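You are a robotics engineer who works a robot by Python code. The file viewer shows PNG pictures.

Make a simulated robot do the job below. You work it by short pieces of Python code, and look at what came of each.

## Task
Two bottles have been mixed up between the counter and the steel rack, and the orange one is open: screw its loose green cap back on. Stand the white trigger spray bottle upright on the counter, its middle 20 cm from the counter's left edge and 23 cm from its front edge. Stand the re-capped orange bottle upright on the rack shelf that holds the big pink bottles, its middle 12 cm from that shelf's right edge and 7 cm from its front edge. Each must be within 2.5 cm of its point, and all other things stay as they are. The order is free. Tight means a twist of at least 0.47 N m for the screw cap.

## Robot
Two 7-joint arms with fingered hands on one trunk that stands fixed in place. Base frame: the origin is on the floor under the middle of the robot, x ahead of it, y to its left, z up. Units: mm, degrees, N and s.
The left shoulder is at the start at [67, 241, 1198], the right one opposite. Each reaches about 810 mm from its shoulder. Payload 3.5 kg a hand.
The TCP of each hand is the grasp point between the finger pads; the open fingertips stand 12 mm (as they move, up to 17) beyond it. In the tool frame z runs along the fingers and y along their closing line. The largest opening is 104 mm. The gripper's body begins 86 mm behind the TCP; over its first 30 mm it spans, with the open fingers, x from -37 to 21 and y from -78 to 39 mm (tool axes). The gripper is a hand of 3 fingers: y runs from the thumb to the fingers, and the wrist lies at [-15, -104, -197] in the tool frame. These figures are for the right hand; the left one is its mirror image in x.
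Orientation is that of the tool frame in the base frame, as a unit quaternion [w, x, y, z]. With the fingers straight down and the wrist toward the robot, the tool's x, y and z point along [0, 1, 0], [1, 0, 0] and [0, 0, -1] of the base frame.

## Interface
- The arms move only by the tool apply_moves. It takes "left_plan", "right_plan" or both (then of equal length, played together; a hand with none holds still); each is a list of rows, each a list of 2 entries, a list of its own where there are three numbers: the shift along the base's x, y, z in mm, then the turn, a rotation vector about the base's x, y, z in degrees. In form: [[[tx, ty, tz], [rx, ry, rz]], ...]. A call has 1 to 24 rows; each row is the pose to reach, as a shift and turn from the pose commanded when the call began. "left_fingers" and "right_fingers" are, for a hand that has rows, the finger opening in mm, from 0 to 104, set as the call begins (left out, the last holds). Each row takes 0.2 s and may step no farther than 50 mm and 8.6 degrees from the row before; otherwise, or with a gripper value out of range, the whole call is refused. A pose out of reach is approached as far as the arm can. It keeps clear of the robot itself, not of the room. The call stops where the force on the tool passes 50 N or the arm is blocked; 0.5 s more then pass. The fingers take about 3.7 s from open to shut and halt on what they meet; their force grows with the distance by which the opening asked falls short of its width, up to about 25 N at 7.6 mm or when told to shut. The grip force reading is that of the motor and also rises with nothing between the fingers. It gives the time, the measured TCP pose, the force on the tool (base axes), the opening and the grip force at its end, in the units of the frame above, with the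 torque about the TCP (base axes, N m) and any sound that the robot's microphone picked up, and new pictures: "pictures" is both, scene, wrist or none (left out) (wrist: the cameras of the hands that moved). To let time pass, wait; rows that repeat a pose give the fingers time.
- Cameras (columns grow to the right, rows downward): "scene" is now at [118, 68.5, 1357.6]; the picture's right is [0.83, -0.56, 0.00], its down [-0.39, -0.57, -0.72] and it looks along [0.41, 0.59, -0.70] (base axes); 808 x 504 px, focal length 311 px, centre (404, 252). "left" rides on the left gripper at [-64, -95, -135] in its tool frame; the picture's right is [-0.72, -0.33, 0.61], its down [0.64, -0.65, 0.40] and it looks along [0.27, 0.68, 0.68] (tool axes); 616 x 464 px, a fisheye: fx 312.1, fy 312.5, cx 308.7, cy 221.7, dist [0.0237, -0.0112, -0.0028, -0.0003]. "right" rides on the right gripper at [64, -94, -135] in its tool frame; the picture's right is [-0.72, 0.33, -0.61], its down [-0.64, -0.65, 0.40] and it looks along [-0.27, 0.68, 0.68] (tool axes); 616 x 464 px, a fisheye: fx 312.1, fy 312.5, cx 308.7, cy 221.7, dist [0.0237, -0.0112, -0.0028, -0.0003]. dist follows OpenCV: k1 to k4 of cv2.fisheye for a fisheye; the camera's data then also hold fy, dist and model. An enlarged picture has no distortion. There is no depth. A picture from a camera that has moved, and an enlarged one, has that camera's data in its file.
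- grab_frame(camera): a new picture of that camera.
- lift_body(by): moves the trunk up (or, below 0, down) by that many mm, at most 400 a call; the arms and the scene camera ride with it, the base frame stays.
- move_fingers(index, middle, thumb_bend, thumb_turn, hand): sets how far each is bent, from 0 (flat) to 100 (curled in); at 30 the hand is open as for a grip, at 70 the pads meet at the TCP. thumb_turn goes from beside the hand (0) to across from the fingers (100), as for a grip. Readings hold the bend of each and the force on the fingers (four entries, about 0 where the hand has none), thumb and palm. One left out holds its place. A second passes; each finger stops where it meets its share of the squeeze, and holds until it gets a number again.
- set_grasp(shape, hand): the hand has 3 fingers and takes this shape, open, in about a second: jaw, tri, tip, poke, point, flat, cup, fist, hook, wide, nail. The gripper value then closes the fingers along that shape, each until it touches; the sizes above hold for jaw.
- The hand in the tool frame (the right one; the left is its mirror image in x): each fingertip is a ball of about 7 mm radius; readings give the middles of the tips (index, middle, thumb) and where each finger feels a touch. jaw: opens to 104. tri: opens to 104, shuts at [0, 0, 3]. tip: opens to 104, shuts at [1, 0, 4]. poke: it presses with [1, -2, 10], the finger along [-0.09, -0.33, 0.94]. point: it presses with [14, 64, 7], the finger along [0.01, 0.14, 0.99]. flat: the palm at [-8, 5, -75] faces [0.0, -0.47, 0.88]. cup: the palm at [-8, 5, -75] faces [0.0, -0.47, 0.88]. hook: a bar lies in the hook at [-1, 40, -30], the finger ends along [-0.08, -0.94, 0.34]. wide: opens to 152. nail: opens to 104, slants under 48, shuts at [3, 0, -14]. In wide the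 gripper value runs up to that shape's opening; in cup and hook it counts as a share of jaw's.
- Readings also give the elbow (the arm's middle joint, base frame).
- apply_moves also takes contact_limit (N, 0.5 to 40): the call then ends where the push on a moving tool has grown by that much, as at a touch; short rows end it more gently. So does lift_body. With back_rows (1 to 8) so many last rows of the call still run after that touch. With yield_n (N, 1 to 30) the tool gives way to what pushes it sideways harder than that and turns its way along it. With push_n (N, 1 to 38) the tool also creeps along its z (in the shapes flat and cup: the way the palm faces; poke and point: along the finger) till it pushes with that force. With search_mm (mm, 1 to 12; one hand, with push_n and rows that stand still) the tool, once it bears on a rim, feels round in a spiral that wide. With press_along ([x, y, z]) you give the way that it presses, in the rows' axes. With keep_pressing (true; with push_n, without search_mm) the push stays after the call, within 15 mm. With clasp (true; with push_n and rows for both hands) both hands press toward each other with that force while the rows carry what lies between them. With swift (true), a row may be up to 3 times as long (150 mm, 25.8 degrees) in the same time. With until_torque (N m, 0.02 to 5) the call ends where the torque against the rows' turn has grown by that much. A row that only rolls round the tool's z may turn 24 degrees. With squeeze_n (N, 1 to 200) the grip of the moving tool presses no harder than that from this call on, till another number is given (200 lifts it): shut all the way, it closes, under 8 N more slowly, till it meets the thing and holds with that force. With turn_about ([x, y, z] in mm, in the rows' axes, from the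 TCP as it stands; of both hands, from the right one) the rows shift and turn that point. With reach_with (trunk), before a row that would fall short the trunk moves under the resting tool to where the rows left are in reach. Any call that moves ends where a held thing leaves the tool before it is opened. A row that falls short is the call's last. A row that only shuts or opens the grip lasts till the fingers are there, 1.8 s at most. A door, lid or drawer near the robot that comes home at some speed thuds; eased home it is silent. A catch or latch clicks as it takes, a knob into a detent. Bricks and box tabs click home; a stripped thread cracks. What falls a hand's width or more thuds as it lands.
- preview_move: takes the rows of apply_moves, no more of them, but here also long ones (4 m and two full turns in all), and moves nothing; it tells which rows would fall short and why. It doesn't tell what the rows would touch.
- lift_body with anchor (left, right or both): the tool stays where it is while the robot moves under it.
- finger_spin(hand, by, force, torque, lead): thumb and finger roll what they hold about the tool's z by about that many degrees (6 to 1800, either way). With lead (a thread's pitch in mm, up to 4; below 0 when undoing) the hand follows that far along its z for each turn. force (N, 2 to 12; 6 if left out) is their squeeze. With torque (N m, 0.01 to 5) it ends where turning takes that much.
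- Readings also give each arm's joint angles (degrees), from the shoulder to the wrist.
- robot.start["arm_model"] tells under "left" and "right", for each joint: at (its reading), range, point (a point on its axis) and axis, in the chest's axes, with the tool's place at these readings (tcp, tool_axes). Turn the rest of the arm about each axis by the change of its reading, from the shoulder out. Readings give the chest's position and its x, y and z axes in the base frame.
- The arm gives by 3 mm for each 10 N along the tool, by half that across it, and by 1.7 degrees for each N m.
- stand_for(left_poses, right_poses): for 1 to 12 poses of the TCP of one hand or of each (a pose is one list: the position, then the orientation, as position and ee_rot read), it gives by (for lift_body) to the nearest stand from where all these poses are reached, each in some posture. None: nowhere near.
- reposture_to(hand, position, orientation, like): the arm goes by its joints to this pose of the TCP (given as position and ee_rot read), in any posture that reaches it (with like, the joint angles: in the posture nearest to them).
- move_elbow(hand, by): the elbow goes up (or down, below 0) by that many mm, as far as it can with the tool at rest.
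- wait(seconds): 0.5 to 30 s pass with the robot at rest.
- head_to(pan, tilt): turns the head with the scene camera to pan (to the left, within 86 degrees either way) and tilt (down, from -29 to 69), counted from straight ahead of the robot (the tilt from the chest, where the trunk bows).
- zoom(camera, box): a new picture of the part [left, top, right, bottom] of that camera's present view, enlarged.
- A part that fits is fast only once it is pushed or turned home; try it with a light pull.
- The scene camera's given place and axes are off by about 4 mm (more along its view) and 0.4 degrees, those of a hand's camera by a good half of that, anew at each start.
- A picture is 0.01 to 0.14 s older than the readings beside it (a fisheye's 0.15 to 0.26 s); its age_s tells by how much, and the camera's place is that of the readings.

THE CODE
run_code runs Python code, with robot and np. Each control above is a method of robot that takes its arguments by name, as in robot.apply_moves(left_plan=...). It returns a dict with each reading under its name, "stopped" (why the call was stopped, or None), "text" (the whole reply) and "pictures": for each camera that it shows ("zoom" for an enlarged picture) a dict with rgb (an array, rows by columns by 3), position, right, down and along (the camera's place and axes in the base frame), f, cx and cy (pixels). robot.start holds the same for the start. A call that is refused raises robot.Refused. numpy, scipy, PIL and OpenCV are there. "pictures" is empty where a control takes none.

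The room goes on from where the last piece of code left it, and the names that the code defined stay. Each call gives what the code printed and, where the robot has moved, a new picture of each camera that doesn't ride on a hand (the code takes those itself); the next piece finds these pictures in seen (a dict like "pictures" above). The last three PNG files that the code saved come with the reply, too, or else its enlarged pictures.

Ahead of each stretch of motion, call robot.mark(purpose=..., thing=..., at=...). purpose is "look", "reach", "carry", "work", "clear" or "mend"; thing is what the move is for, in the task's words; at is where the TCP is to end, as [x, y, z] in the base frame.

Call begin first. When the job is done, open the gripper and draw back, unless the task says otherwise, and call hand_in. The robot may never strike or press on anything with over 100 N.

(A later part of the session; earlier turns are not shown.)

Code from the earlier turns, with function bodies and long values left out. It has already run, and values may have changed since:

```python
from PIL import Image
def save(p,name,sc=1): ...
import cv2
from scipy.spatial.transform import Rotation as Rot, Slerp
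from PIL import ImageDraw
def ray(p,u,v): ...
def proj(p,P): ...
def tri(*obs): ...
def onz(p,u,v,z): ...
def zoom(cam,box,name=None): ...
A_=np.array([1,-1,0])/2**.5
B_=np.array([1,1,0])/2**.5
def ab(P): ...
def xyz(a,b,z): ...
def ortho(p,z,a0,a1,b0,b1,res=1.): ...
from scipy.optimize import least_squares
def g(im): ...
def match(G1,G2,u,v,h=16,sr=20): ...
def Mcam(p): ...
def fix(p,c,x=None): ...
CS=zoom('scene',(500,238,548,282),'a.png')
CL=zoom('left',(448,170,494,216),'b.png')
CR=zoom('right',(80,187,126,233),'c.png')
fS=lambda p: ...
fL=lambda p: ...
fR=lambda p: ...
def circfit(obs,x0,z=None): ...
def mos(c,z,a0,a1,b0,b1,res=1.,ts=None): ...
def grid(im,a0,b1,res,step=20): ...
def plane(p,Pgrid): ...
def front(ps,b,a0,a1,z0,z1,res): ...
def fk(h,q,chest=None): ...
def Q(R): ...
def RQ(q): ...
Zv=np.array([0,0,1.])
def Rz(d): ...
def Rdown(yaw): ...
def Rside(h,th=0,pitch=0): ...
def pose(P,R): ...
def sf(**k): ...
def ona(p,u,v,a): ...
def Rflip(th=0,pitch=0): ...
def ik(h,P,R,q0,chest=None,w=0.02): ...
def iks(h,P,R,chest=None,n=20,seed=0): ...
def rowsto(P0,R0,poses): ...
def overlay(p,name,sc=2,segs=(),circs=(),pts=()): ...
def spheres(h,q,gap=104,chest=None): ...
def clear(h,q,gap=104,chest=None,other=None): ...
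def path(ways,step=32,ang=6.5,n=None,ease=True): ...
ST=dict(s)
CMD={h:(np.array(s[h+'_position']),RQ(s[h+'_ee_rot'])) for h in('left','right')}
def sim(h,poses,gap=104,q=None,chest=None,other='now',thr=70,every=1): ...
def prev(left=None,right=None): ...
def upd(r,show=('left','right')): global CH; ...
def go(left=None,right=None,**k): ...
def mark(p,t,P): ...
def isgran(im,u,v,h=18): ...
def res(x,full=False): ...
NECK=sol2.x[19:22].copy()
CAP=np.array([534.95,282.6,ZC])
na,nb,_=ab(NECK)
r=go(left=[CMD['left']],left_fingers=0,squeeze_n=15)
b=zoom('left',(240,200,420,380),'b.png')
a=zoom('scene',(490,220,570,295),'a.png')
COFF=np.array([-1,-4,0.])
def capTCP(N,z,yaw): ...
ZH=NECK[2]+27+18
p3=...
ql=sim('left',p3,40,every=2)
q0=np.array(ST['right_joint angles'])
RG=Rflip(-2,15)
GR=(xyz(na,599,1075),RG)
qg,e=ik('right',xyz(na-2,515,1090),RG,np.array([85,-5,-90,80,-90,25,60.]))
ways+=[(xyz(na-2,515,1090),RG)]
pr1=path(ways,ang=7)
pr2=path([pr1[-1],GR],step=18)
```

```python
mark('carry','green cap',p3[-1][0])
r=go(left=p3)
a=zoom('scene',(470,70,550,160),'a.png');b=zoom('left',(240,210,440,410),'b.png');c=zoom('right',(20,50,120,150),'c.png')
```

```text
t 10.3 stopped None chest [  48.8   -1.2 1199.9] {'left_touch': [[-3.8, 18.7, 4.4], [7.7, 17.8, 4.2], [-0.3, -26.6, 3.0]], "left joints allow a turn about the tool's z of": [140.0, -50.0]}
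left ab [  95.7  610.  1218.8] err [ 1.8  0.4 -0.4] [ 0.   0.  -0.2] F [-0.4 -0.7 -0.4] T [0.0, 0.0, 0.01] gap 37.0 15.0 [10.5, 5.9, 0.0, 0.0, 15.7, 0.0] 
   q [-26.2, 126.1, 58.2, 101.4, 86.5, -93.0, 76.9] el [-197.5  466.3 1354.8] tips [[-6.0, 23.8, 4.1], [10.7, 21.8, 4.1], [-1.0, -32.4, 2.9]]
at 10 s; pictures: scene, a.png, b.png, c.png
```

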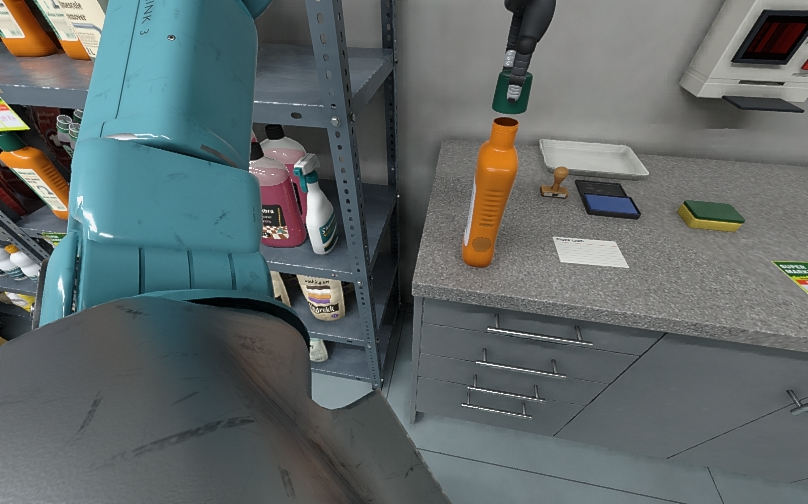

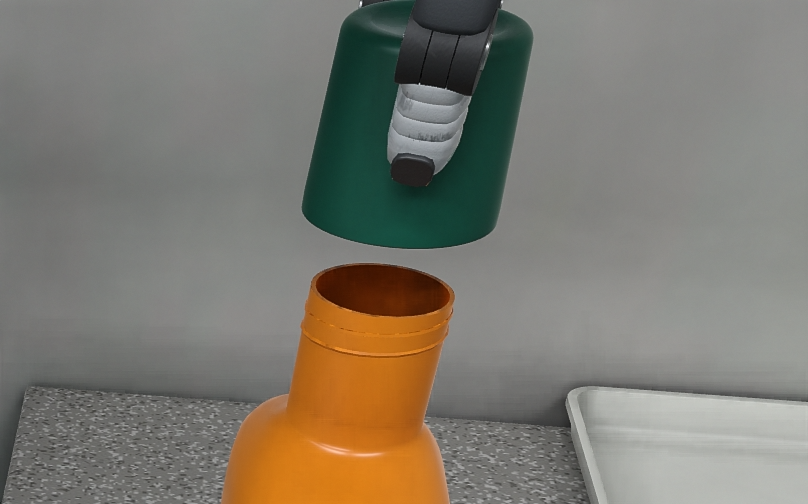

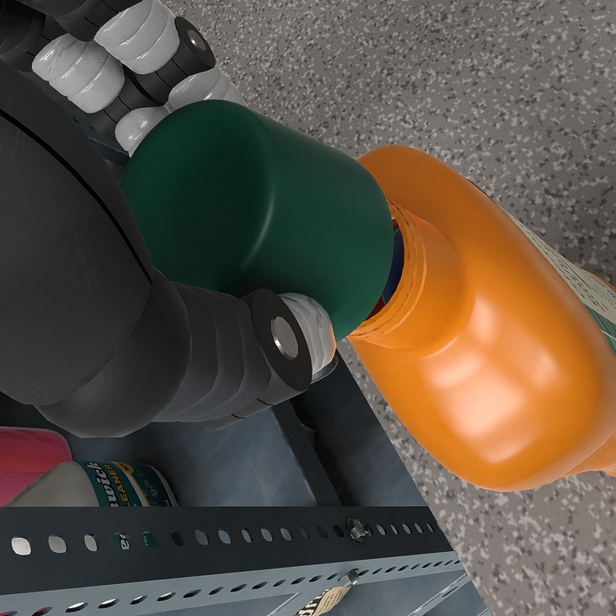

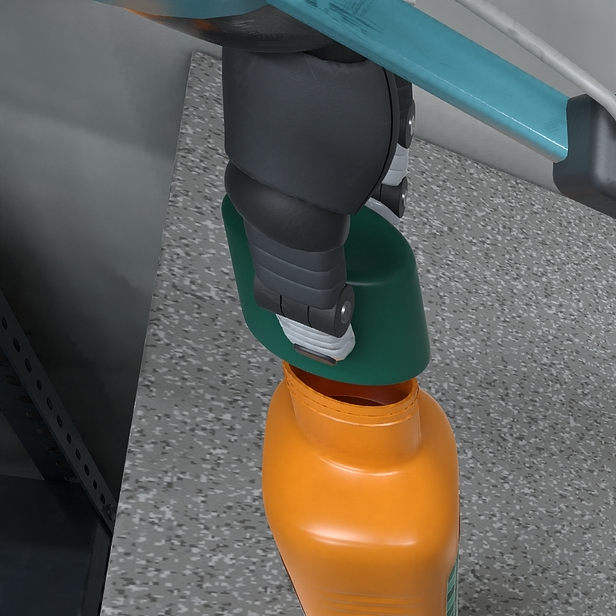

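```python
def greenhull(p):
    im=cv2.GaussianBlur(np.asarray(p['rgb']).astype(np.float32),(0,0),1.0);R_,G_,B2=im[...,0],im[...,1],im[...,2]
    m=((G_>R_*1.35+3)&(G_>B2*1.08)).astype(np.uint8)
    m=cv2.morphologyEx(m,cv2.MORPH_OPEN,np.ones((3,3)))
    n,l,st,_=cv2.connectedComponentsWithStats(m);k=1+st[1:,4].argmax()
    h=cv2.convexHull(np.argwhere(l==k)[:,::-1].astype(np.int32))[:,0]
    H_,W_=m.shape
    return h[(h[:,0]>2)&(h[:,1]>2)&(h[:,0]<W_-3)&(h[:,1]<H_-3)].astype(float)
PROF=[(0,23.55),(38.5,21.9),(40.5,21.3),(42,20),(42.5,18.5)]
def capfit(ps,x0,prof=None):
    hs=[greenhull(p) for p in ps];t=np.linspace(0,2*np.pi,90,endpoint=False)
    def r(x):
        Rm=Rot.from_rotvec(np.radians(x[3])*A_+np.radians(x[4])*B_).as_matrix()
        pts=np.vstack([np.c_[(rr+x[5])*np.cos(t),(rr+x[5])*np.sin(t),np.full_like(t,h)] for h,rr in (prof or PROF)])@Rm.T+x[:3]
        o=[]
        for p,h in zip(ps,hs):
            from scipy.spatial import ConvexHull
            eq=ConvexHull(proj(p,pts)).equations
            o+=list((h@eq[:,:2].T+eq[:,2]).max(1)*((x[:3]-p['position'])@p['along'])/p['f'])
        return np.r_[o,x[5]*1.0]
    s_=least_squares(r,np.r_[x0,0,0,0],loss='soft_l1',f_scale=0.2);return s_.x,np.median(abs(s_.fun))
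print('on counter',capfit([fS(CS),fL(CL),fR(CR)],CAP))
x,e=capfit([fS(a),fL(b),fR(c)],NECK+[0,0,18]);print(ab(x[:3]),x[3:],e)
x1,e=capfit([fL(b)],NECK+[0,0,18]);print('left only',ab(x1[:3]),x1[3:],e)
x1,e=capfit([fS(a),fR(c)],NECK+[0,0,18]);print('s+r',ab(x1[:3]),x1[3:],e)
print('neck',ab(NECK),proj(fS(a),NECK))
RG=Rflip(-2,10);GR=(xyz(na,598,1078),RG)
qg,e=ik('right',xyz(na-3,505,1090),RG,np.array([85,-5,-90,80,-60,15,40.]));print(qg,e)
qg=np.array([76,-4,-82,92,-135,18,112.]);qg,e=ik('right',xyz(na-3,505,1090),RG,qg);print(qg,e)
ways=[CMD['right']]
for f in np.linspace(0,1,7)[1:-1]:
    t,Rt,pt,_=fk('right',q0+(qg-q0)*f);ways.append((t-B_*22*np.sin(np.pi*f),Rt))
ways+=[(xyz(na-3,505,1090),RG)]
pr1=path(ways,ang=8.2,ease=False);print(len(pr1))
pr2=path([pr1[-1],GR],step=18)
qr=sim('right',pr1+pr2,thr=100,every=2);prev(right=pr1[::2]+pr2)
```

```text
on counter (array([535.3, 282.8, 912.6,   0. ,   0.1,  -0.3]), np.float64(0.14207016642687575))
[  94.1  603.  1193.4] [-1.9 -0.6 -0.4] 0.46449189958468684
left only [ 102.2  589.9 1210.2] [-9.7 -0.8 -5.5] 0.2383227974885831
s+r [  94.7  600.3 1194.1] [-2.4 -1.4 -0.6] 0.34048800292731213
neck [  94.5  605.5 1174.2] [382.  290.1]
[ 105.6   -6.7 -108.4   94.2  -24.4  -21.    41.9] 0.02350031573190706
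[  70.3   -5.6  -75.2   94.2 -142.    28.   119.8] 0.007500204234873985
30
0 [ 237.  353. 1341.] [139.  -5. -70.  68. -92. 108. -99.] e0 el [ 337.   68. 1402.] 
2 [ 236.  386. 1320.] [134.  -4. -71.  72. -95. 102. -82.] e0 el [ 352.   77. 1383.] 
4 [ 234.  416. 1301.] [129.  -3. -71.  76. -98.  96. -65.] e0 el [ 367.   84. 1363.] other:92(thumb/cam)
6 [ 231.  442. 1283.] [ 124.   -2.  -71.   78. -101.   91.  -49.] e0 el [ 378.   93. 1340.] other:65(thumb/cam)
8 [ 226.  465. 1266.] [ 119.   -2.  -72.   82. -106.   86.  -33.] e0 el [ 388.  100. 1316.] other:48(thumb/cam)
10 [ 222.  483. 1249.] [ 114.   -2.  -71.   84. -110.   81.  -17.] e0 el [ 395.  107. 1289.] other:42(thumb/cam)
12 [ 216.  498. 1233.] [ 108.   -2.  -70.   86. -114.   76.   -2.] e0 el [ 399.  113. 1259.] other:44(thumb/cam)
14 [ 209.  508. 1215.] [ 102.   -3.  -69.   88. -120.   72.   13.] e0 el [ 401.  118. 1228.] other:55(thumb/cam)
16 [ 201.  517. 1197.] [  95.   -4.  -68.   89. -124.   68.   25.] e0 el [ 398.  122. 1195.] orange:83(finger) other:70(thumb/cam)
18 [ 191.  521. 1178.] [  88.   -5.  -66.   91. -129.   65.   38.] e0 el [ 391.  124. 1158.] orange:57(finger) neck:79(finger) other:89(thumb/cam)
20 [ 179.  522. 1159.] [  81.   -6.  -64.   92. -133.   62.   49.] e0 el [ 381.  123. 1123.] orange:38(finger) neck:62(finger) other:95(thumb/thumb)
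22 [ 164.  522. 1140.] [  73.   -8.  -61.   93. -136.   58.   59.] e0 el [ 365.  120. 1087.] orange:25(finger) neck:52(finger) other:97(thumb/thumb)
24 [ 147.  522. 1123.] [  65.  -11.  -59.   93. -139.   55.   68.] e0 el [ 342.  115. 1054.] orange:22(finger) neck:50(finger)
26 [ 127.  517. 1109.] [  59.  -13.  -56.   93. -138.   51.   75.] e0 el [ 320.  108. 1028.] orange:28(finger) neck:56(finger)
28 [ 104.  510. 1096.] [  51.  -16.  -54.   94. -138.   48.   82.] e0 el [ 293.   97. 1002.] orange:45(finger) neck:71(finger)
30 [  92.  518. 1088.] [  48.  -18.  -53.   90. -136.   45.   83.] e0 el [276.  97. 996.] orange:45(finger) neck:69(finger)
32 [  93.  551. 1084.] [  52.  -21.  -53.   79. -131.   40.   77.] e0 el [ 271.  115. 1016.] orange:24(thumb) neck:45(finger)
34 [  94.  585. 1080.] [  61.  -23.  -57.   66. -119.   31.   73.] e0 el [ 280.  136. 1051.] orange:15(thumb) neck:35(finger) other:90(body/thumb)
35 [  95.  598. 1078.] [  67.  -23.  -62.   60. -110.   26.   71.] e0 el [ 287.  145. 1073.] orange:12(thumb) neck:34(finger) other:86(body/thumb)
right hand would fall short: row 13 (row 13: joint 2 at its end (1 is at the shoulder); short by 16.0 mm and 236.0 degrees; another posture of the arm reaches the last pose; with reach_with the robot looks for a place from which the rows are in reach)
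right fingertips at the last pose, as now bent (base frame): [[451.0, 400.0, 1071.0], [453.0, 403.0, 1088.0], [531.0, 314.0, 1077.0]]
at 10 s; pictures: scene
```

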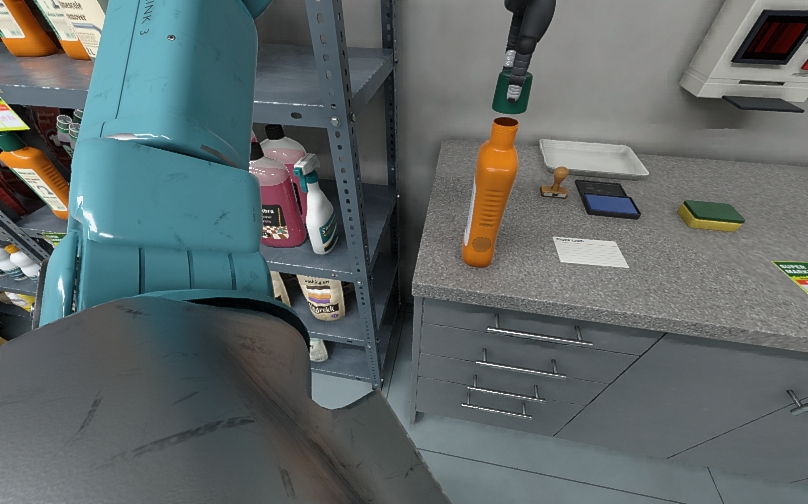

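```python
def rowsto(P0,R0,poses):
    out=[];last=np.zeros(3)
    for P,R in poses:
        v=np.degrees(Rot.from_matrix(R@R0.T).as_rotvec());n=np.linalg.norm(v)
        if n>1e-6:
            v2=v*(n-360)/n
            if np.linalg.norm(v2-last)<np.linalg.norm(v-last): v=v2
        last=v;out.append([[float(x) for x in P-P0],[float(x) for x in v]])
    return out
ways=[CMD['right']]
for f,k in zip(np.linspace(0,1,7)[1:-1],(12,28,42,48,38)):
    t,Rt,pt,_=fk('right',q0+(qg-q0)*f);ways.append((t-B_*k-Zv*k*.4,Rt))
ways+=[(xyz(na+2,508,1088),RG),(xyz(na-1,540,1084),RG)]
pr1=path(ways,ang=8.2,step=20,ease=False);print(len(pr1))
pr2=path([pr1[-1],GR],step=15)
qr=sim('right',pr1+pr2,thr=70,every=3);prev(right=pr1[1::2]+pr2)
def drawfit(p,x,name):
    Rm=Rot.from_rotvec(np.radians(x[3])*A_+np.radians(x[4])*B_).as_matrix()
    overlay(p,name,1.5,circs=[(x[:3]+Rm[:,2]*h,Rm[:,2],rr+x[5]) for h,rr in(PROF[0],PROF[2])]+[(NECK,Zv,18.1)])
    im=Image.open(name);d=ImageDraw.Draw(im)
    for u,v in greenhull(p)*1.5: d.ellipse([u-2,v-2,u+2,v+2],fill=(255,0,0))
    im.save(name)
drawfit(fS(a),x,'a.png');drawfit(fL(b),x,'b.png');drawfit(fR(c),x,'c.png')
```

```text
31
0 [ 237.  353. 1340.] [139.  -5. -70.  68. -92. 107. -99.] e0 el [ 337.   68. 1401.] 
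3 [ 235.  402. 1306.] [131.  -3. -71.  75. -97.  99. -73.] e0 el [ 362.   81. 1371.] 
6 [ 231.  439. 1275.] [ 123.   -1.  -72.   81. -102.   91.  -47.] e0 el [ 384.   91. 1335.] 
9 [ 224.  465. 1245.] [ 115.   -0.  -72.   88. -109.   83.  -21.] e0 el [ 402.   99. 1293.] other:59(thumb/cam)
12 [ 215.  482. 1215.] [ 105.    0.  -71.   93. -117.   77.    3.] e0 el [ 413.  106. 1244.] other:64(thumb/cam)
15 [ 204.  489. 1185.] [  94.    0.  -69.   97. -125.   72.   24.] e0 el [ 414.  109. 1189.] 
18 [ 189.  493. 1155.] [  82.   -1.  -66.  100. -134.   67.   44.] e0 el [ 403.  109. 1128.] 
21 [ 168.  494. 1127.] [  71.   -4.  -63.  101. -138.   62.   59.] e0 el [ 378.  104. 1073.] orange:54(finger)
24 [ 141.  495. 1106.] [  59.   -9.  -59.  100. -142.   56.   71.] e0 el [ 340.   97. 1026.] orange:48(finger)
27 [ 105.  502. 1093.] [  50.  -15.  -55.   96. -139.   50.   80.] e0 el [295.  93. 998.] orange:51(finger)
30 [  94.  540. 1084.] [  50.  -20.  -52.   83. -133.   42.   78.] e0 el [ 271.  108. 1007.] orange:29(finger) neck:52(finger)
33 [  94.  586. 1079.] [  61.  -23.  -57.   66. -119.   31.   73.] e0 el [ 280.  136. 1051.] orange:15(thumb) neck:35(finger)
34 [  95.  598. 1078.] [  67.  -23.  -62.   60. -110.   26.   71.] e0 el [ 287.  145. 1073.] orange:12(thumb) neck:34(finger)
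every row is in reach
right fingertips at the last pose, as now bent (base frame): [[451.0, 400.0, 1071.0], [453.0, 403.0, 1088.0], [531.0, 314.0, 1077.0]]
at 10 s; pictures: scene, a.png, b.png, c.png
```

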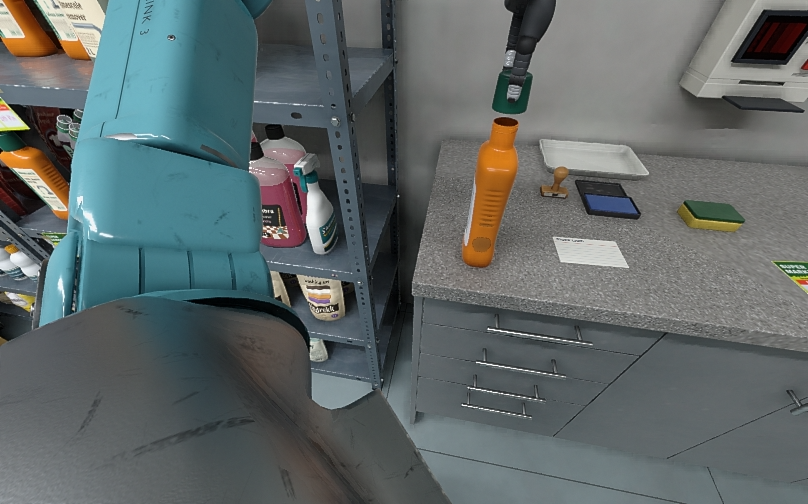

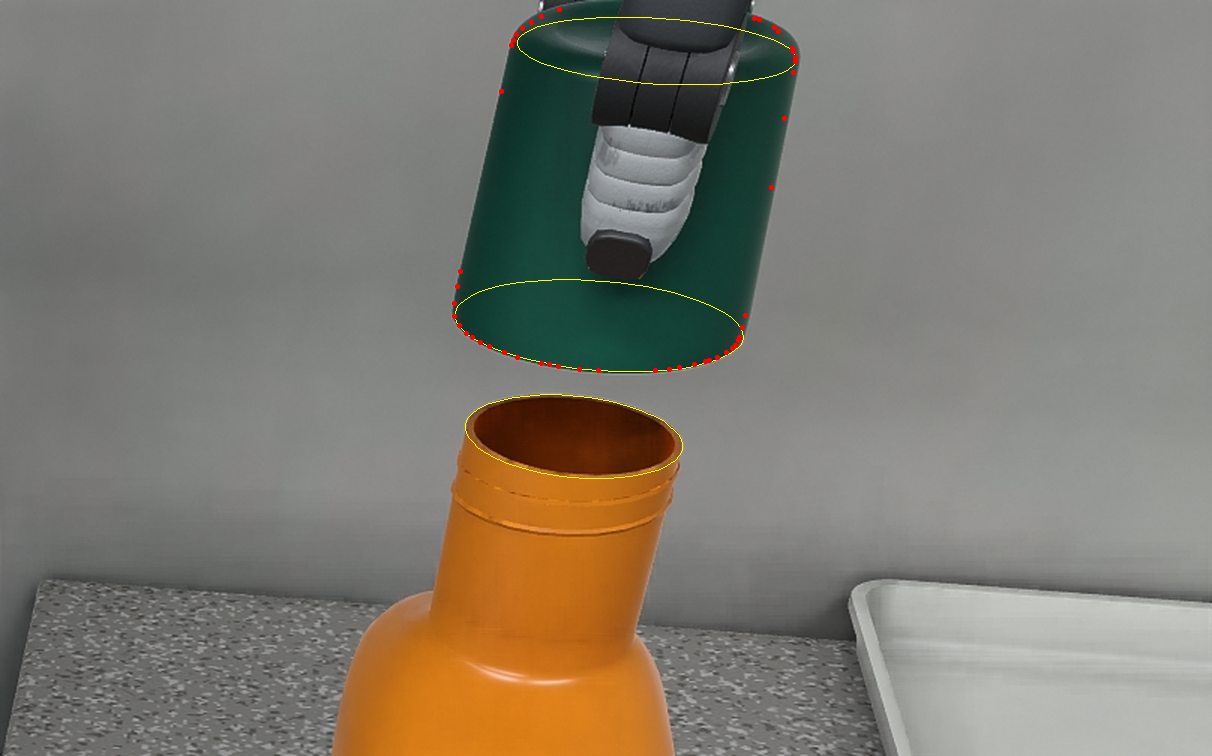

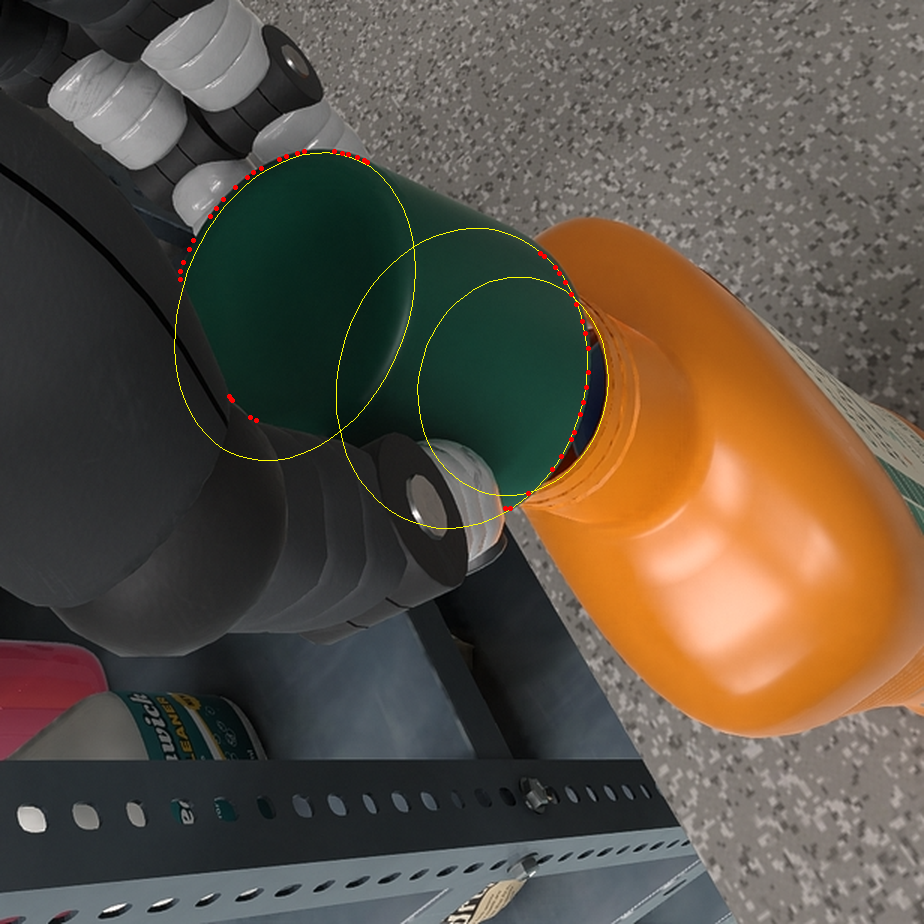

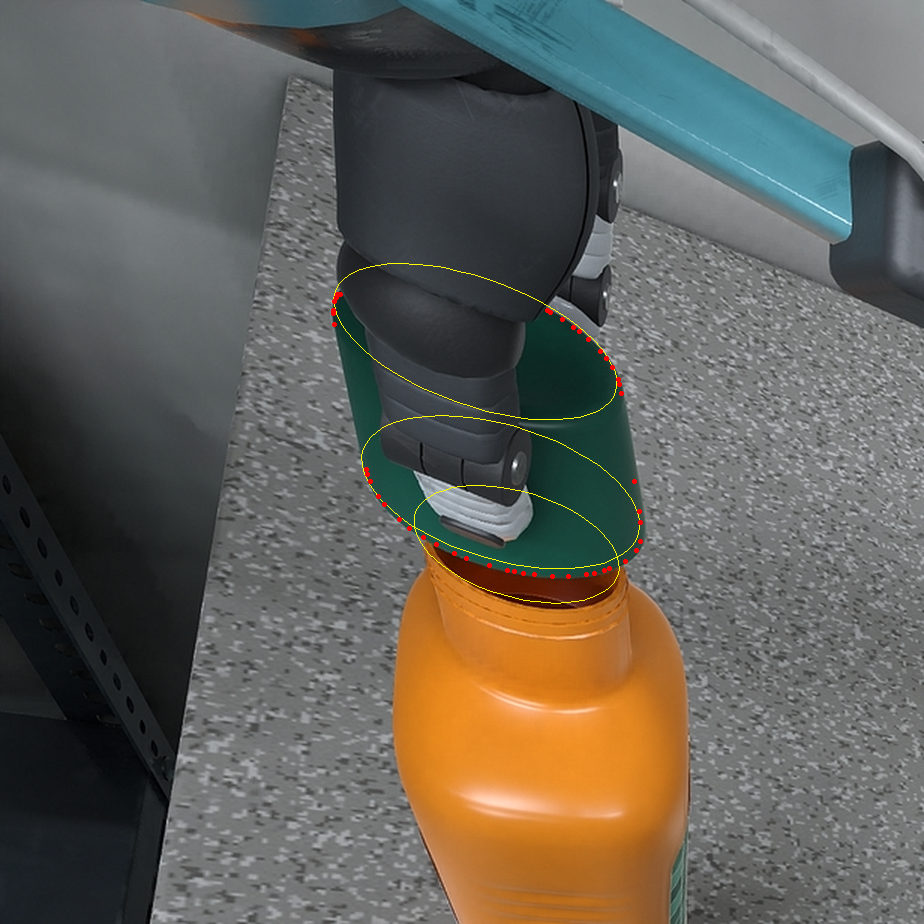

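```python
mark('reach','orange bottle',GR[0])
r=go(right=pr1[:16])
ok=r['stopped'] is None and np.linalg.norm(np.array(r['right_position'])-pr1[15][0])<12
if ok:
    r=go(right=pr1[16:]);prev(right=pr2)
save(robot.grab_frame(camera='right')['pictures']['right'],'b.png',1.5)
save(robot.grab_frame(camera='left')['pictures']['left'],'c.png',1.5)
```

```text
t 14.0 stopped None chest [  48.6   -0.9 1200.1] {'left_touch': [[-3.9, 19.1, 3.9], [9.0, 16.9, 4.2], [-0.2, -27.1, 3.3]], "right joints allow a turn about the tool's z of": [210.0, -90.0]}
right ab [ 203.6  489.  1184.9] err [-0.5 -0.2 -0.2] [ 0.   0.2 -0.1] F [-0.1 -0.2  0.7] T [-0.02, 0.01, -0.04] gap 103.7 0.1 [0.0, 0.0, 0.0, 0.0, 0.0, 0.0] 
   q [109.3, 4.0, -84.4, 97.4, -115.4, 57.1, 34.0] el [ 420.8   92.4 1260.5] tips [[6.7, 58.2, 2.3], [-10.6, 59.4, 4.4], [-0.4, -58.9, 2.3]]
t 17.6 stopped None chest [  46.5    0.1 1200.8] {'left_touch': [[-3.9, 19.7, 3.8], [8.8, 17.4, 3.2], [0.6, -26.5, 2.6]], "right joints allow a turn about the tool's z of": [40.0, -70.0]}
right ab [  92.1  539.3 1084.7] err [-1.4 -0.7  0.7] [-0.1  0.1  0.1] F [-1.1 -0.1  0.3] T [0.06, -0.01, 0.0] gap 103.7 0.1 [0.0, 0.0, 0.1, 0.0, 0.0, 0.1] 
   q [79.6, -8.4, -83.3, 83.2, -139.6, 17.4, 127.1] el [ 364.   127.1 1111.1] tips [[6.7, 58.2, 2.3], [-10.6, 59.4, 4.4], [-0.4, -58.9, 2.3]]
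every row is in reach
right fingertips at the last pose, as now bent (base frame): [[451.0, 400.0, 1071.0], [453.0, 403.0, 1088.0], [531.0, 314.0, 1077.0]]
at 18 s; pictures: scene, b.png, c.png
```

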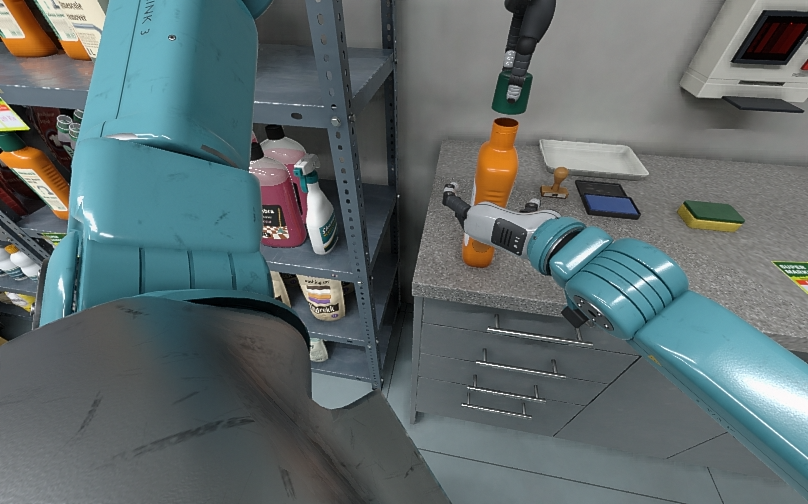

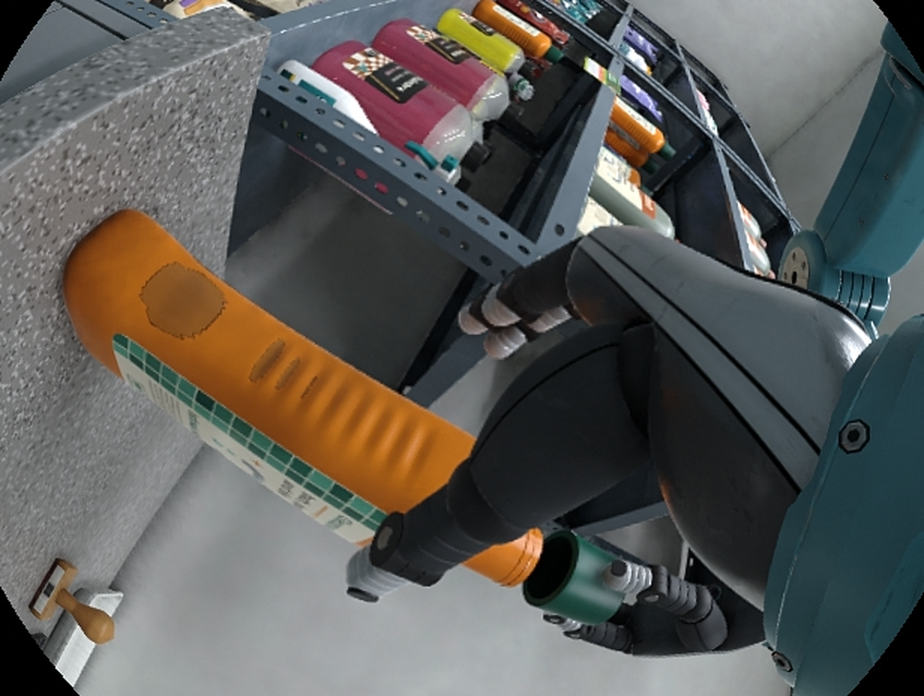

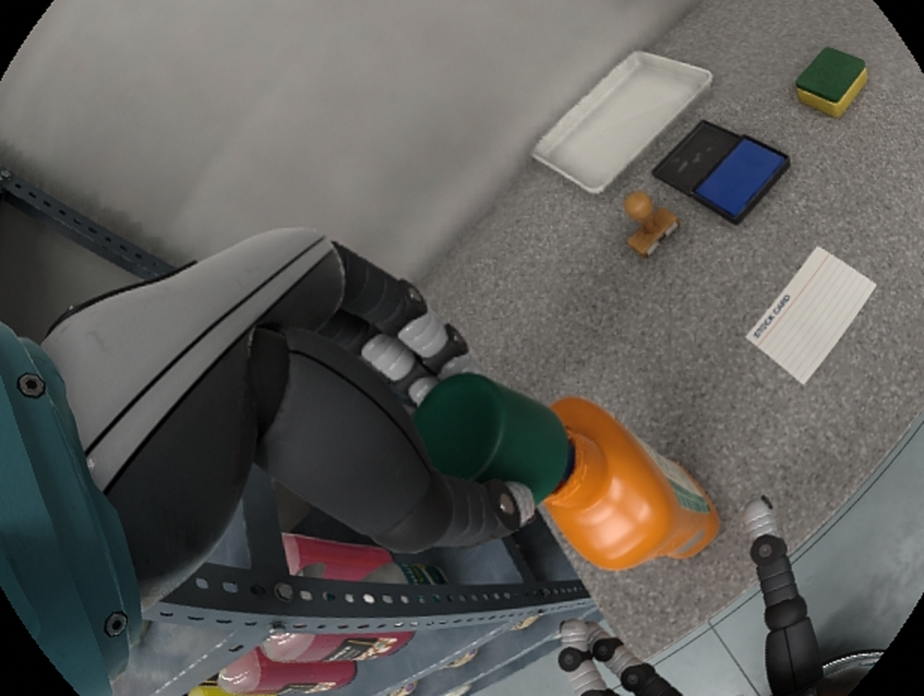

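```python
SPR=zoom('right',(170,20,340,140),'a.png')
GR=(xyz(na-2,600,1078),RG);pr2=path([CMD['right'],GR],step=13)
r=go(right=pr2,right_fingers=90)
c=zoom('right',(320,330,460,460),'c.png');b=zoom('left',(280,220,500,440),'b.png')
```

```text
t 19.0 stopped None chest [  46.5    0.2 1200.7] {'left_touch': [[-4.1, 18.5, 4.3], [8.8, 17.1, 3.6], [-0.1, -27.4, 3.3]], "right joints allow a turn about the tool's z of": [50.0, -10.0]}
right ab [  92.3  598.5 1076.7] err [-0.2 -1.5 -1.3] [-0.2 -0.1  0.1] F [-0.6  0.6  0.3] T [-0.02, 0.02, 0.04] gap 90.4 0.1 [0.0, 0.0, 0.1, 0.1, 0.0, 0.0] 
   q [93.7, -19.6, -101.0, 59.4, -120.2, -2.4, 128.1] el [ 320.   161.7 1173.7] tips [[6.6, 52.0, 4.2], [-11.5, 52.0, 3.9], [-0.3, -52.4, 3.6]]
at 19 s; pictures: scene, a.png, c.png, b.png
```

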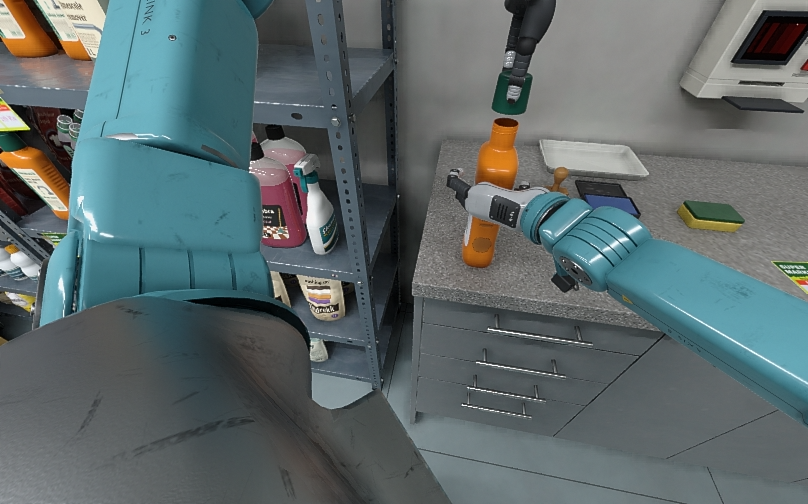

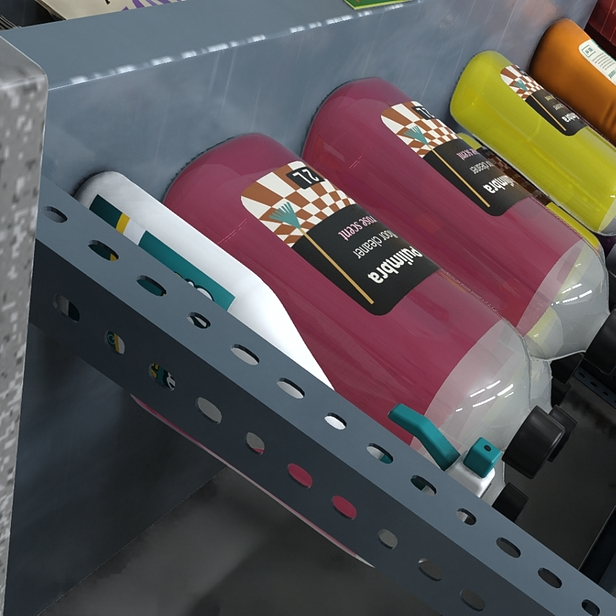

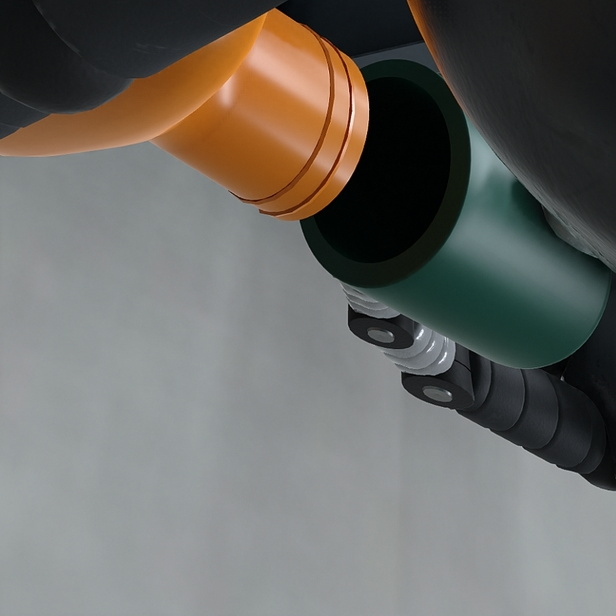

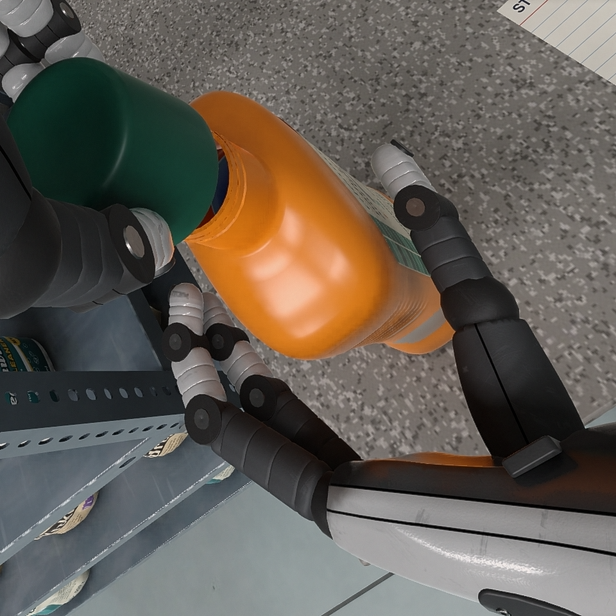

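```python
r=go(right=[CMD['right']],right_fingers=0,squeeze_n=200)
a=zoom('scene',(470,62,550,152));b=zoom('left',(240,210,440,410));c=zoom('right',(320,330,460,460))
overlay(fS(a),'a.png',1.5,circs=[(NECK,Zv,18.1)]);save(b,'b.png',1.5);save(c,'c.png',1.5)
upd(r,['left'])
```

```text
t 21.6 stopped None chest [  46.5    0.4 1200.8] {'left_mean force': [-0.1, 0.04, -0.08], 'left_touch': [[-4.7, 18.9, 4.8], [9.4, 16.2, 4.5], [-0.2, -27.4, 2.1]], 'right_mean force': [-0.14, 0.09, 0.08], 'right_touch': [[5.3, 24.9, 3.7], [-11.4, 25.3, 5.1], [-0.4, -33.2, 2.8]], "right joints allow a turn about the tool's z of": [50.0, -10.0]}
right ab [  91.6  598.5 1076.5] err [-0.9 -1.5 -1.5] [-0.3 -0.   0.1] F [-0.5 -0.2 -0.8] T [0.01, 0.0, 0.04] gap 47.0 24.6 [15.5, 9.3, 0.1, 0.0, 24.5, 0.1] 
   q [93.9, -19.7, -101.2, 59.4, -120.1, -2.5, 128.2] el [ 320.   161.7 1173.7] tips [[4.3, 29.6, 4.1], [-11.4, 28.6, 4.7], [0.0, -36.3, 2.7]]
t 21.6 stopped None chest [  46.5    0.4 1200.8] {'left_mean force': [-0.1, 0.04, -0.08], 'left_touch': [[-4.7, 18.9, 4.8], [9.4, 16.2, 4.5], [-0.2, -27.4, 2.1]], 'right_mean force': [-0.14, 0.09, 0.08], 'right_touch': [[5.3, 24.9, 3.7], [-11.4, 25.3, 5.1], [-0.4, -33.2, 2.8]], "right joints allow a turn about the tool's z of": [50.0, -10.0]}
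left ab [  95.3  609.4 1220.3] err [ 1.4 -0.2  1.1] [-0.1  0.1 -0.2] F [-1.3  0.3  0.2] T [0.02, 0.01, 0.0] gap 37.1 15.5 [10.0, 6.0, 0.1, 0.0, 16.0, 0.0] 
   q [-26.3, 126.1, 58.1, 101.4, 86.4, -92.9, 77.0] el [-195.3  465.1 1355.8] tips [[-6.0, 23.8, 4.1], [10.7, 21.8, 4.1], [0.4, -32.1, 3.1]]
at 22 s; pictures: scene, a.png, b.png, c.png
```

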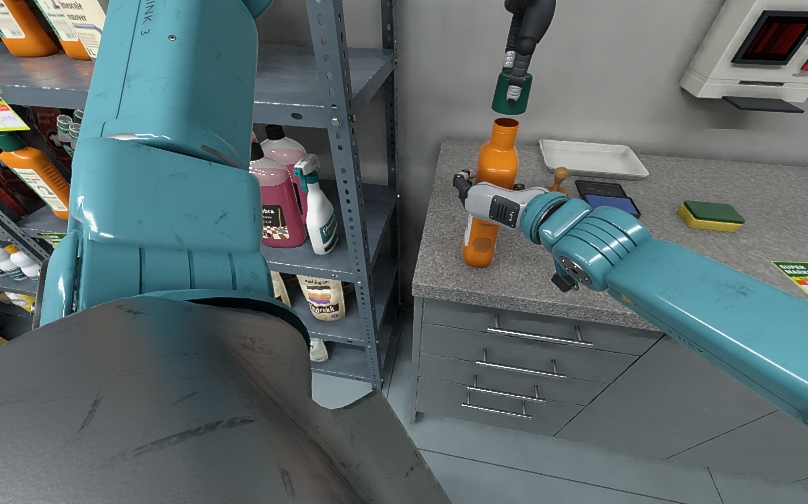

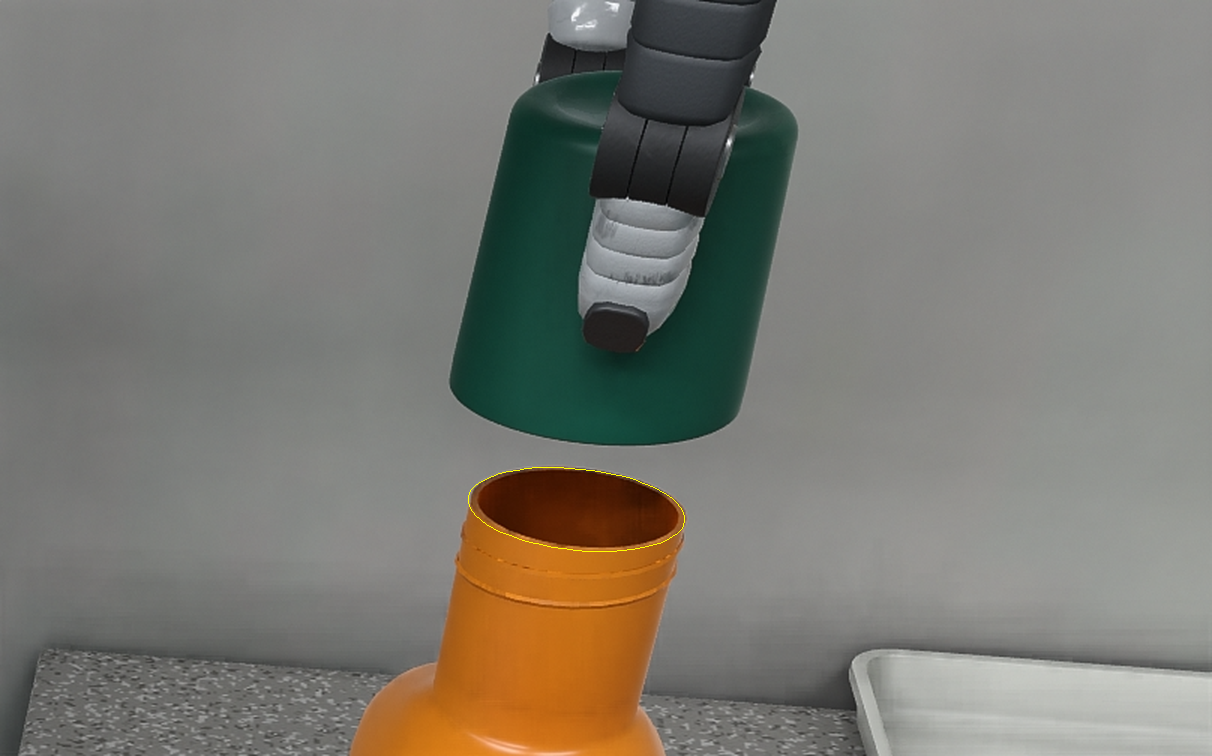

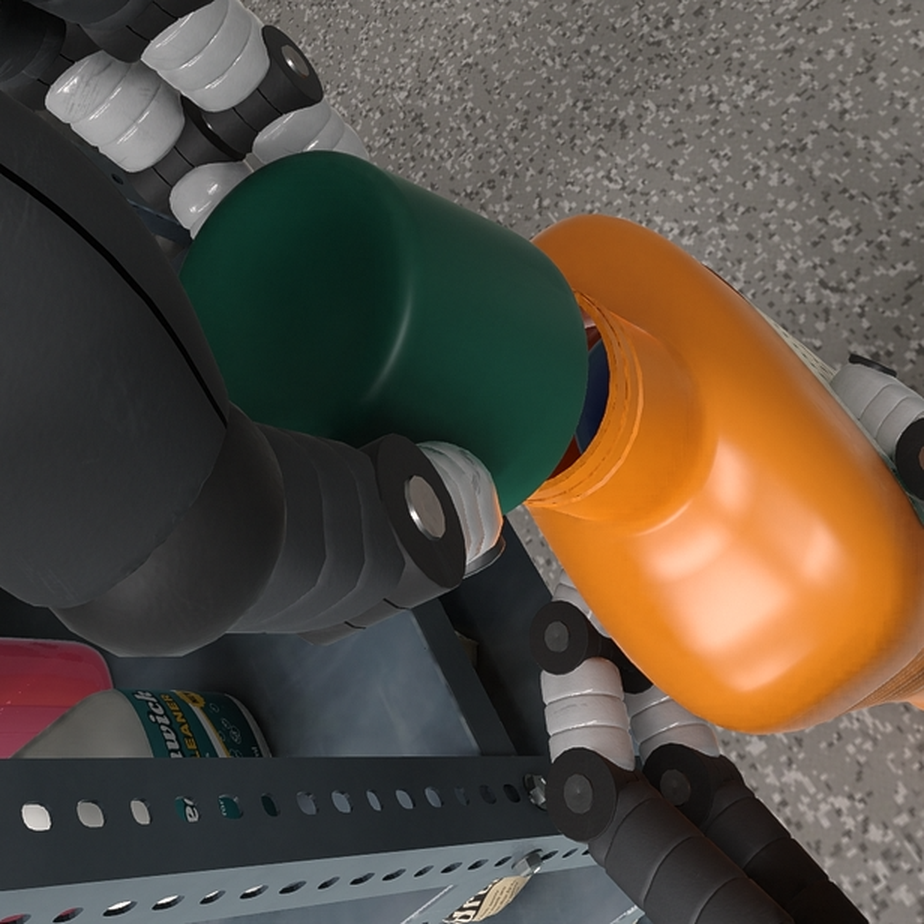

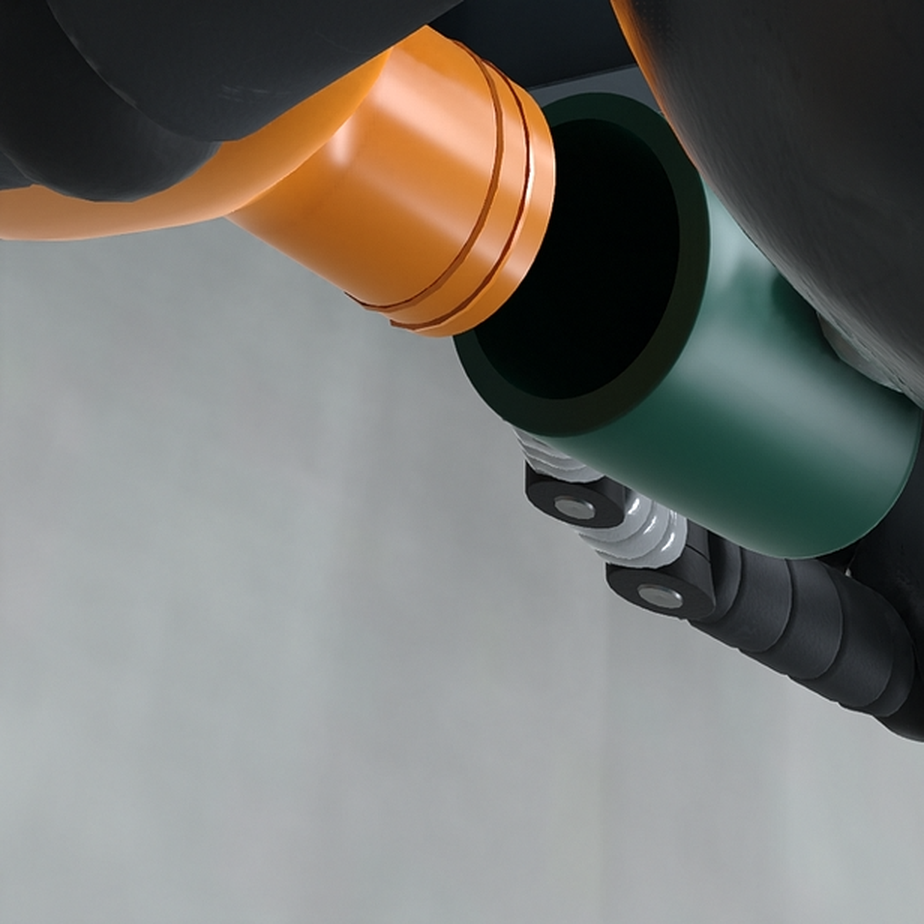

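```python
from scipy.spatial import ConvexHull
from scipy.ndimage import map_coordinates
def snap(p,pts,sc=1.5,w=2.0):
    im=cv2.GaussianBlur(np.asarray(p['rgb']).astype(np.float32),(0,0),1.0)
    gx=cv2.Sobel(im,-1,1,0);gy=cv2.Sobel(im,-1,0,1);mag=np.sqrt((gx**2+gy**2).sum(2));out=[]
    for u,v in (np.array(pts,float)+.5)/sc-.5:
        i,j=int(round(v)),int(round(u));X=np.c_[gx[i-3:i+4,j-3:j+4].ravel(),gy[i-3:i+4,j-3:j+4].ravel()]
        n=np.linalg.eigh(X.T@X)[1][:,1];ts=np.linspace(-w,w,41)
        t=ts[map_coordinates(mag,[v+n[1]*ts,u+n[0]*ts],order=3).argmax()];out.append([u+n[0]*t,v+n[1]*t])
    return np.array(out)
obs=[(fS(a),snap(a,[(469,499),(686,519),(550,468),(500,475),(620,476),(665,495)]),snap(a,[(450,385),(462,404),(500,425),(560,440),(620,445),(680,441),(720,430),(738,414)]),snap(a,[(508,125),(480,250),(460,338),(795,148),(770,265),(748,370),(520,95),(570,75),(600,72),(770,97),(790,113)])),
(fL(b),snap(b,[(608,345),(617,385),(610,425),(585,468),(555,490)],w=1),snap(b,[(545,252),(572,290),(587,350),(582,415),(555,468),(510,508)]),snap(b,[(190,248),(215,207),(265,165),(320,151),(365,159),(430,192),(490,223)])),
(fR(c),snap(c,[(532,100),(548,130),(555,175),(548,225),(525,275),(490,317),(450,336)]),snap(c,[(550,103),(600,92),(650,108),(702,180),(710,240),(695,320),(650,395),(600,430),(560,437),(475,390),(456,345)]),snap(c,[(640,497),(720,539),(790,557),(850,541),(900,485)]))]
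tt=np.linspace(0,2*np.pi,180,endpoint=False)
def ring(h,r): return np.c_[r*np.cos(tt),r*np.sin(tt),np.full_like(tt,h)]
def hd(p,P,pts):
    eq=ConvexHull(proj(p,P)).equations
    return (pts@eq[:,:2].T+eq[:,2]).max(1)*((P.mean(0)-p['position'])@p['along'])/p['f']
def rj(x):
    Rm=Rot.from_rotvec(np.radians(x[3])*A_+np.radians(x[4])*B_).as_matrix();o=[]
    rb,rt_,hh,fr=x[5:9]
    body=np.vstack([ring(0,rb)]+[ring(hh-fr+fr*np.sin(k),rt_-fr+fr*np.cos(k)) for k in np.linspace(0,np.pi/2,6)])
    for i,(p,n,cbm,sil) in enumerate(obs):
        q=dict(p);q['position']=p['position']+x[9+3*i:12+3*i]
        o+=list(hd(q,ring(0,18.1)+NECK,n))+list(hd(q,ring(0,rb)@Rm.T+x[:3],cbm))+list(hd(q,body@Rm.T+x[:3],sil))
    return np.r_[np.array(o)/0.12,(x[5:9]-[23.55,21.8,42.3,3])/[.2,.4,.6,1],x[9:]/2]
sj=least_squares(rj,np.r_[NECK+[0,0,19],0,0,23.55,21.8,42.3,3,np.zeros(9)],loss='soft_l1')
np.set_printoptions(precision=2)
print(ab(sj.x[:3]-NECK),sj.x[3:9],sj.x[9:],np.median(abs(sj.fun))*.12,np.sqrt(np.diag(np.linalg.inv(sj.jac.T@sj.jac)))[:5])
np.set_printoptions(precision=1)
```

```text
[-1.92 -1.01 19.68] [ 0.11 -0.04 23.55 21.73 43.02  3.48] [-0.59 -0.19  0.24  0.52  2.06 -0.27 -3.18  2.41 -1.25] 0.049348956825491605 [0.09 0.1  0.1  0.23 0.13]
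at 22 s; pictures: none, as the robot has not moved
```

```python
P0,R0_=CMD['left'];corr=xyz(1.9,1.0,0)
Pm0=np.array(ST['left_position']);CAPoff=sj.x[:3]-Pm0
dz=[3,8,13,16,18,20,22,25,29,33,37,41,44,47,50,53,56,59,62]
pl=[(P0+corr-Zv*d,R0_) for d in dz]
mark('carry','green cap',P0+corr-Zv*54)
r=go(left=pl,contact_limit=4);upd(r,['right'])
print('cap rel neck',ab(np.array(ST['left_position'])+CAPoff-NECK))
a=zoom('scene',(470,72,550,162),'a.png');b=zoom('left',(240,210,440,410),'b.png');c=zoom('right',(320,330,460,460),'c.png')
```

```text
t 25.5 stopped stopped in row 17 (left hand): the force on the tool changed by as much as was asked; the commanded pose now lies on the row's line, as far along as the tool got chest [  46.6    1.4 1200.2] {'left_touch': [[-3.5, 18.8, 4.1], [9.5, 17.2, 3.2], [0.5, -27.1, 3.3]], 'right_touch': [[5.0, 24.7, 4.3], [-11.0, 24.9, 5.8], [0.0, -33.0, 2.3]], "left joints allow a turn about the tool's z of": [150.0, -70.0], 'stopped in row 17 (left hand)': "the force on the tool changed by as much as was asked; the commanded pose now lies on the row's line, as far along as the tool got"}
left ab [  96.9  611.2 1170. ] err [0. 0. 0.] [0. 0. 0.] F [0.1 0.9 1.3] T [-0.04, 0.05, 0.01] gap 37.0 15.1 [10.5, 6.6, 0.0, 0.0, 15.7, 0.0] 
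   q [-30.1, 123.2, 56.2, 107.4, 82.0, -89.3, 82.2] el [-201.2  477.9 1331.5] tips [[-6.0, 23.8, 4.1], [11.2, 22.1, 3.2], [0.4, -32.1, 3.1]]
t 25.5 stopped stopped in row 17 (left hand): the force on the tool changed by as much as was asked; the commanded pose now lies on the row's line, as far along as the tool got chest [  46.6    1.4 1200.2] {'left_touch': [[-3.5, 18.8, 4.1], [9.5, 17.2, 3.2], [0.5, -27.1, 3.3]], 'right_touch': [[5.0, 24.7, 4.3], [-11.0, 24.9, 5.8], [0.0, -33.0, 2.3]], "left joints allow a turn about the tool's z of": [150.0, -70.0], 'stopped in row 17 (left hand)': "the force on the tool changed by as much as was asked; the commanded pose now lies on the row's line, as far along as the tool got"}
right ab [  91.9  598.5 1076.5] err [-0.6 -1.5 -1.5] [-0.3 -0.   0.1] F [ 0.7 -0.3  1.5] T [-0.01, -0.01, 0.03] gap 46.5 24.8 [15.6, 9.4, 0.0, 0.0, 24.7, 0.1] 
   q [93.8, -19.6, -100.9, 59.6, -120.2, -2.2, 128.0] el [ 319.5  160.9 1172. ] tips [[4.3, 29.6, 4.1], [-10.8, 29.7, 3.6], [0.0, -36.3, 2.7]]
cap rel neck [ -0.3   0.8 -30.6]
at 26 s; pictures: scene, a.png, b.png, c.png
```

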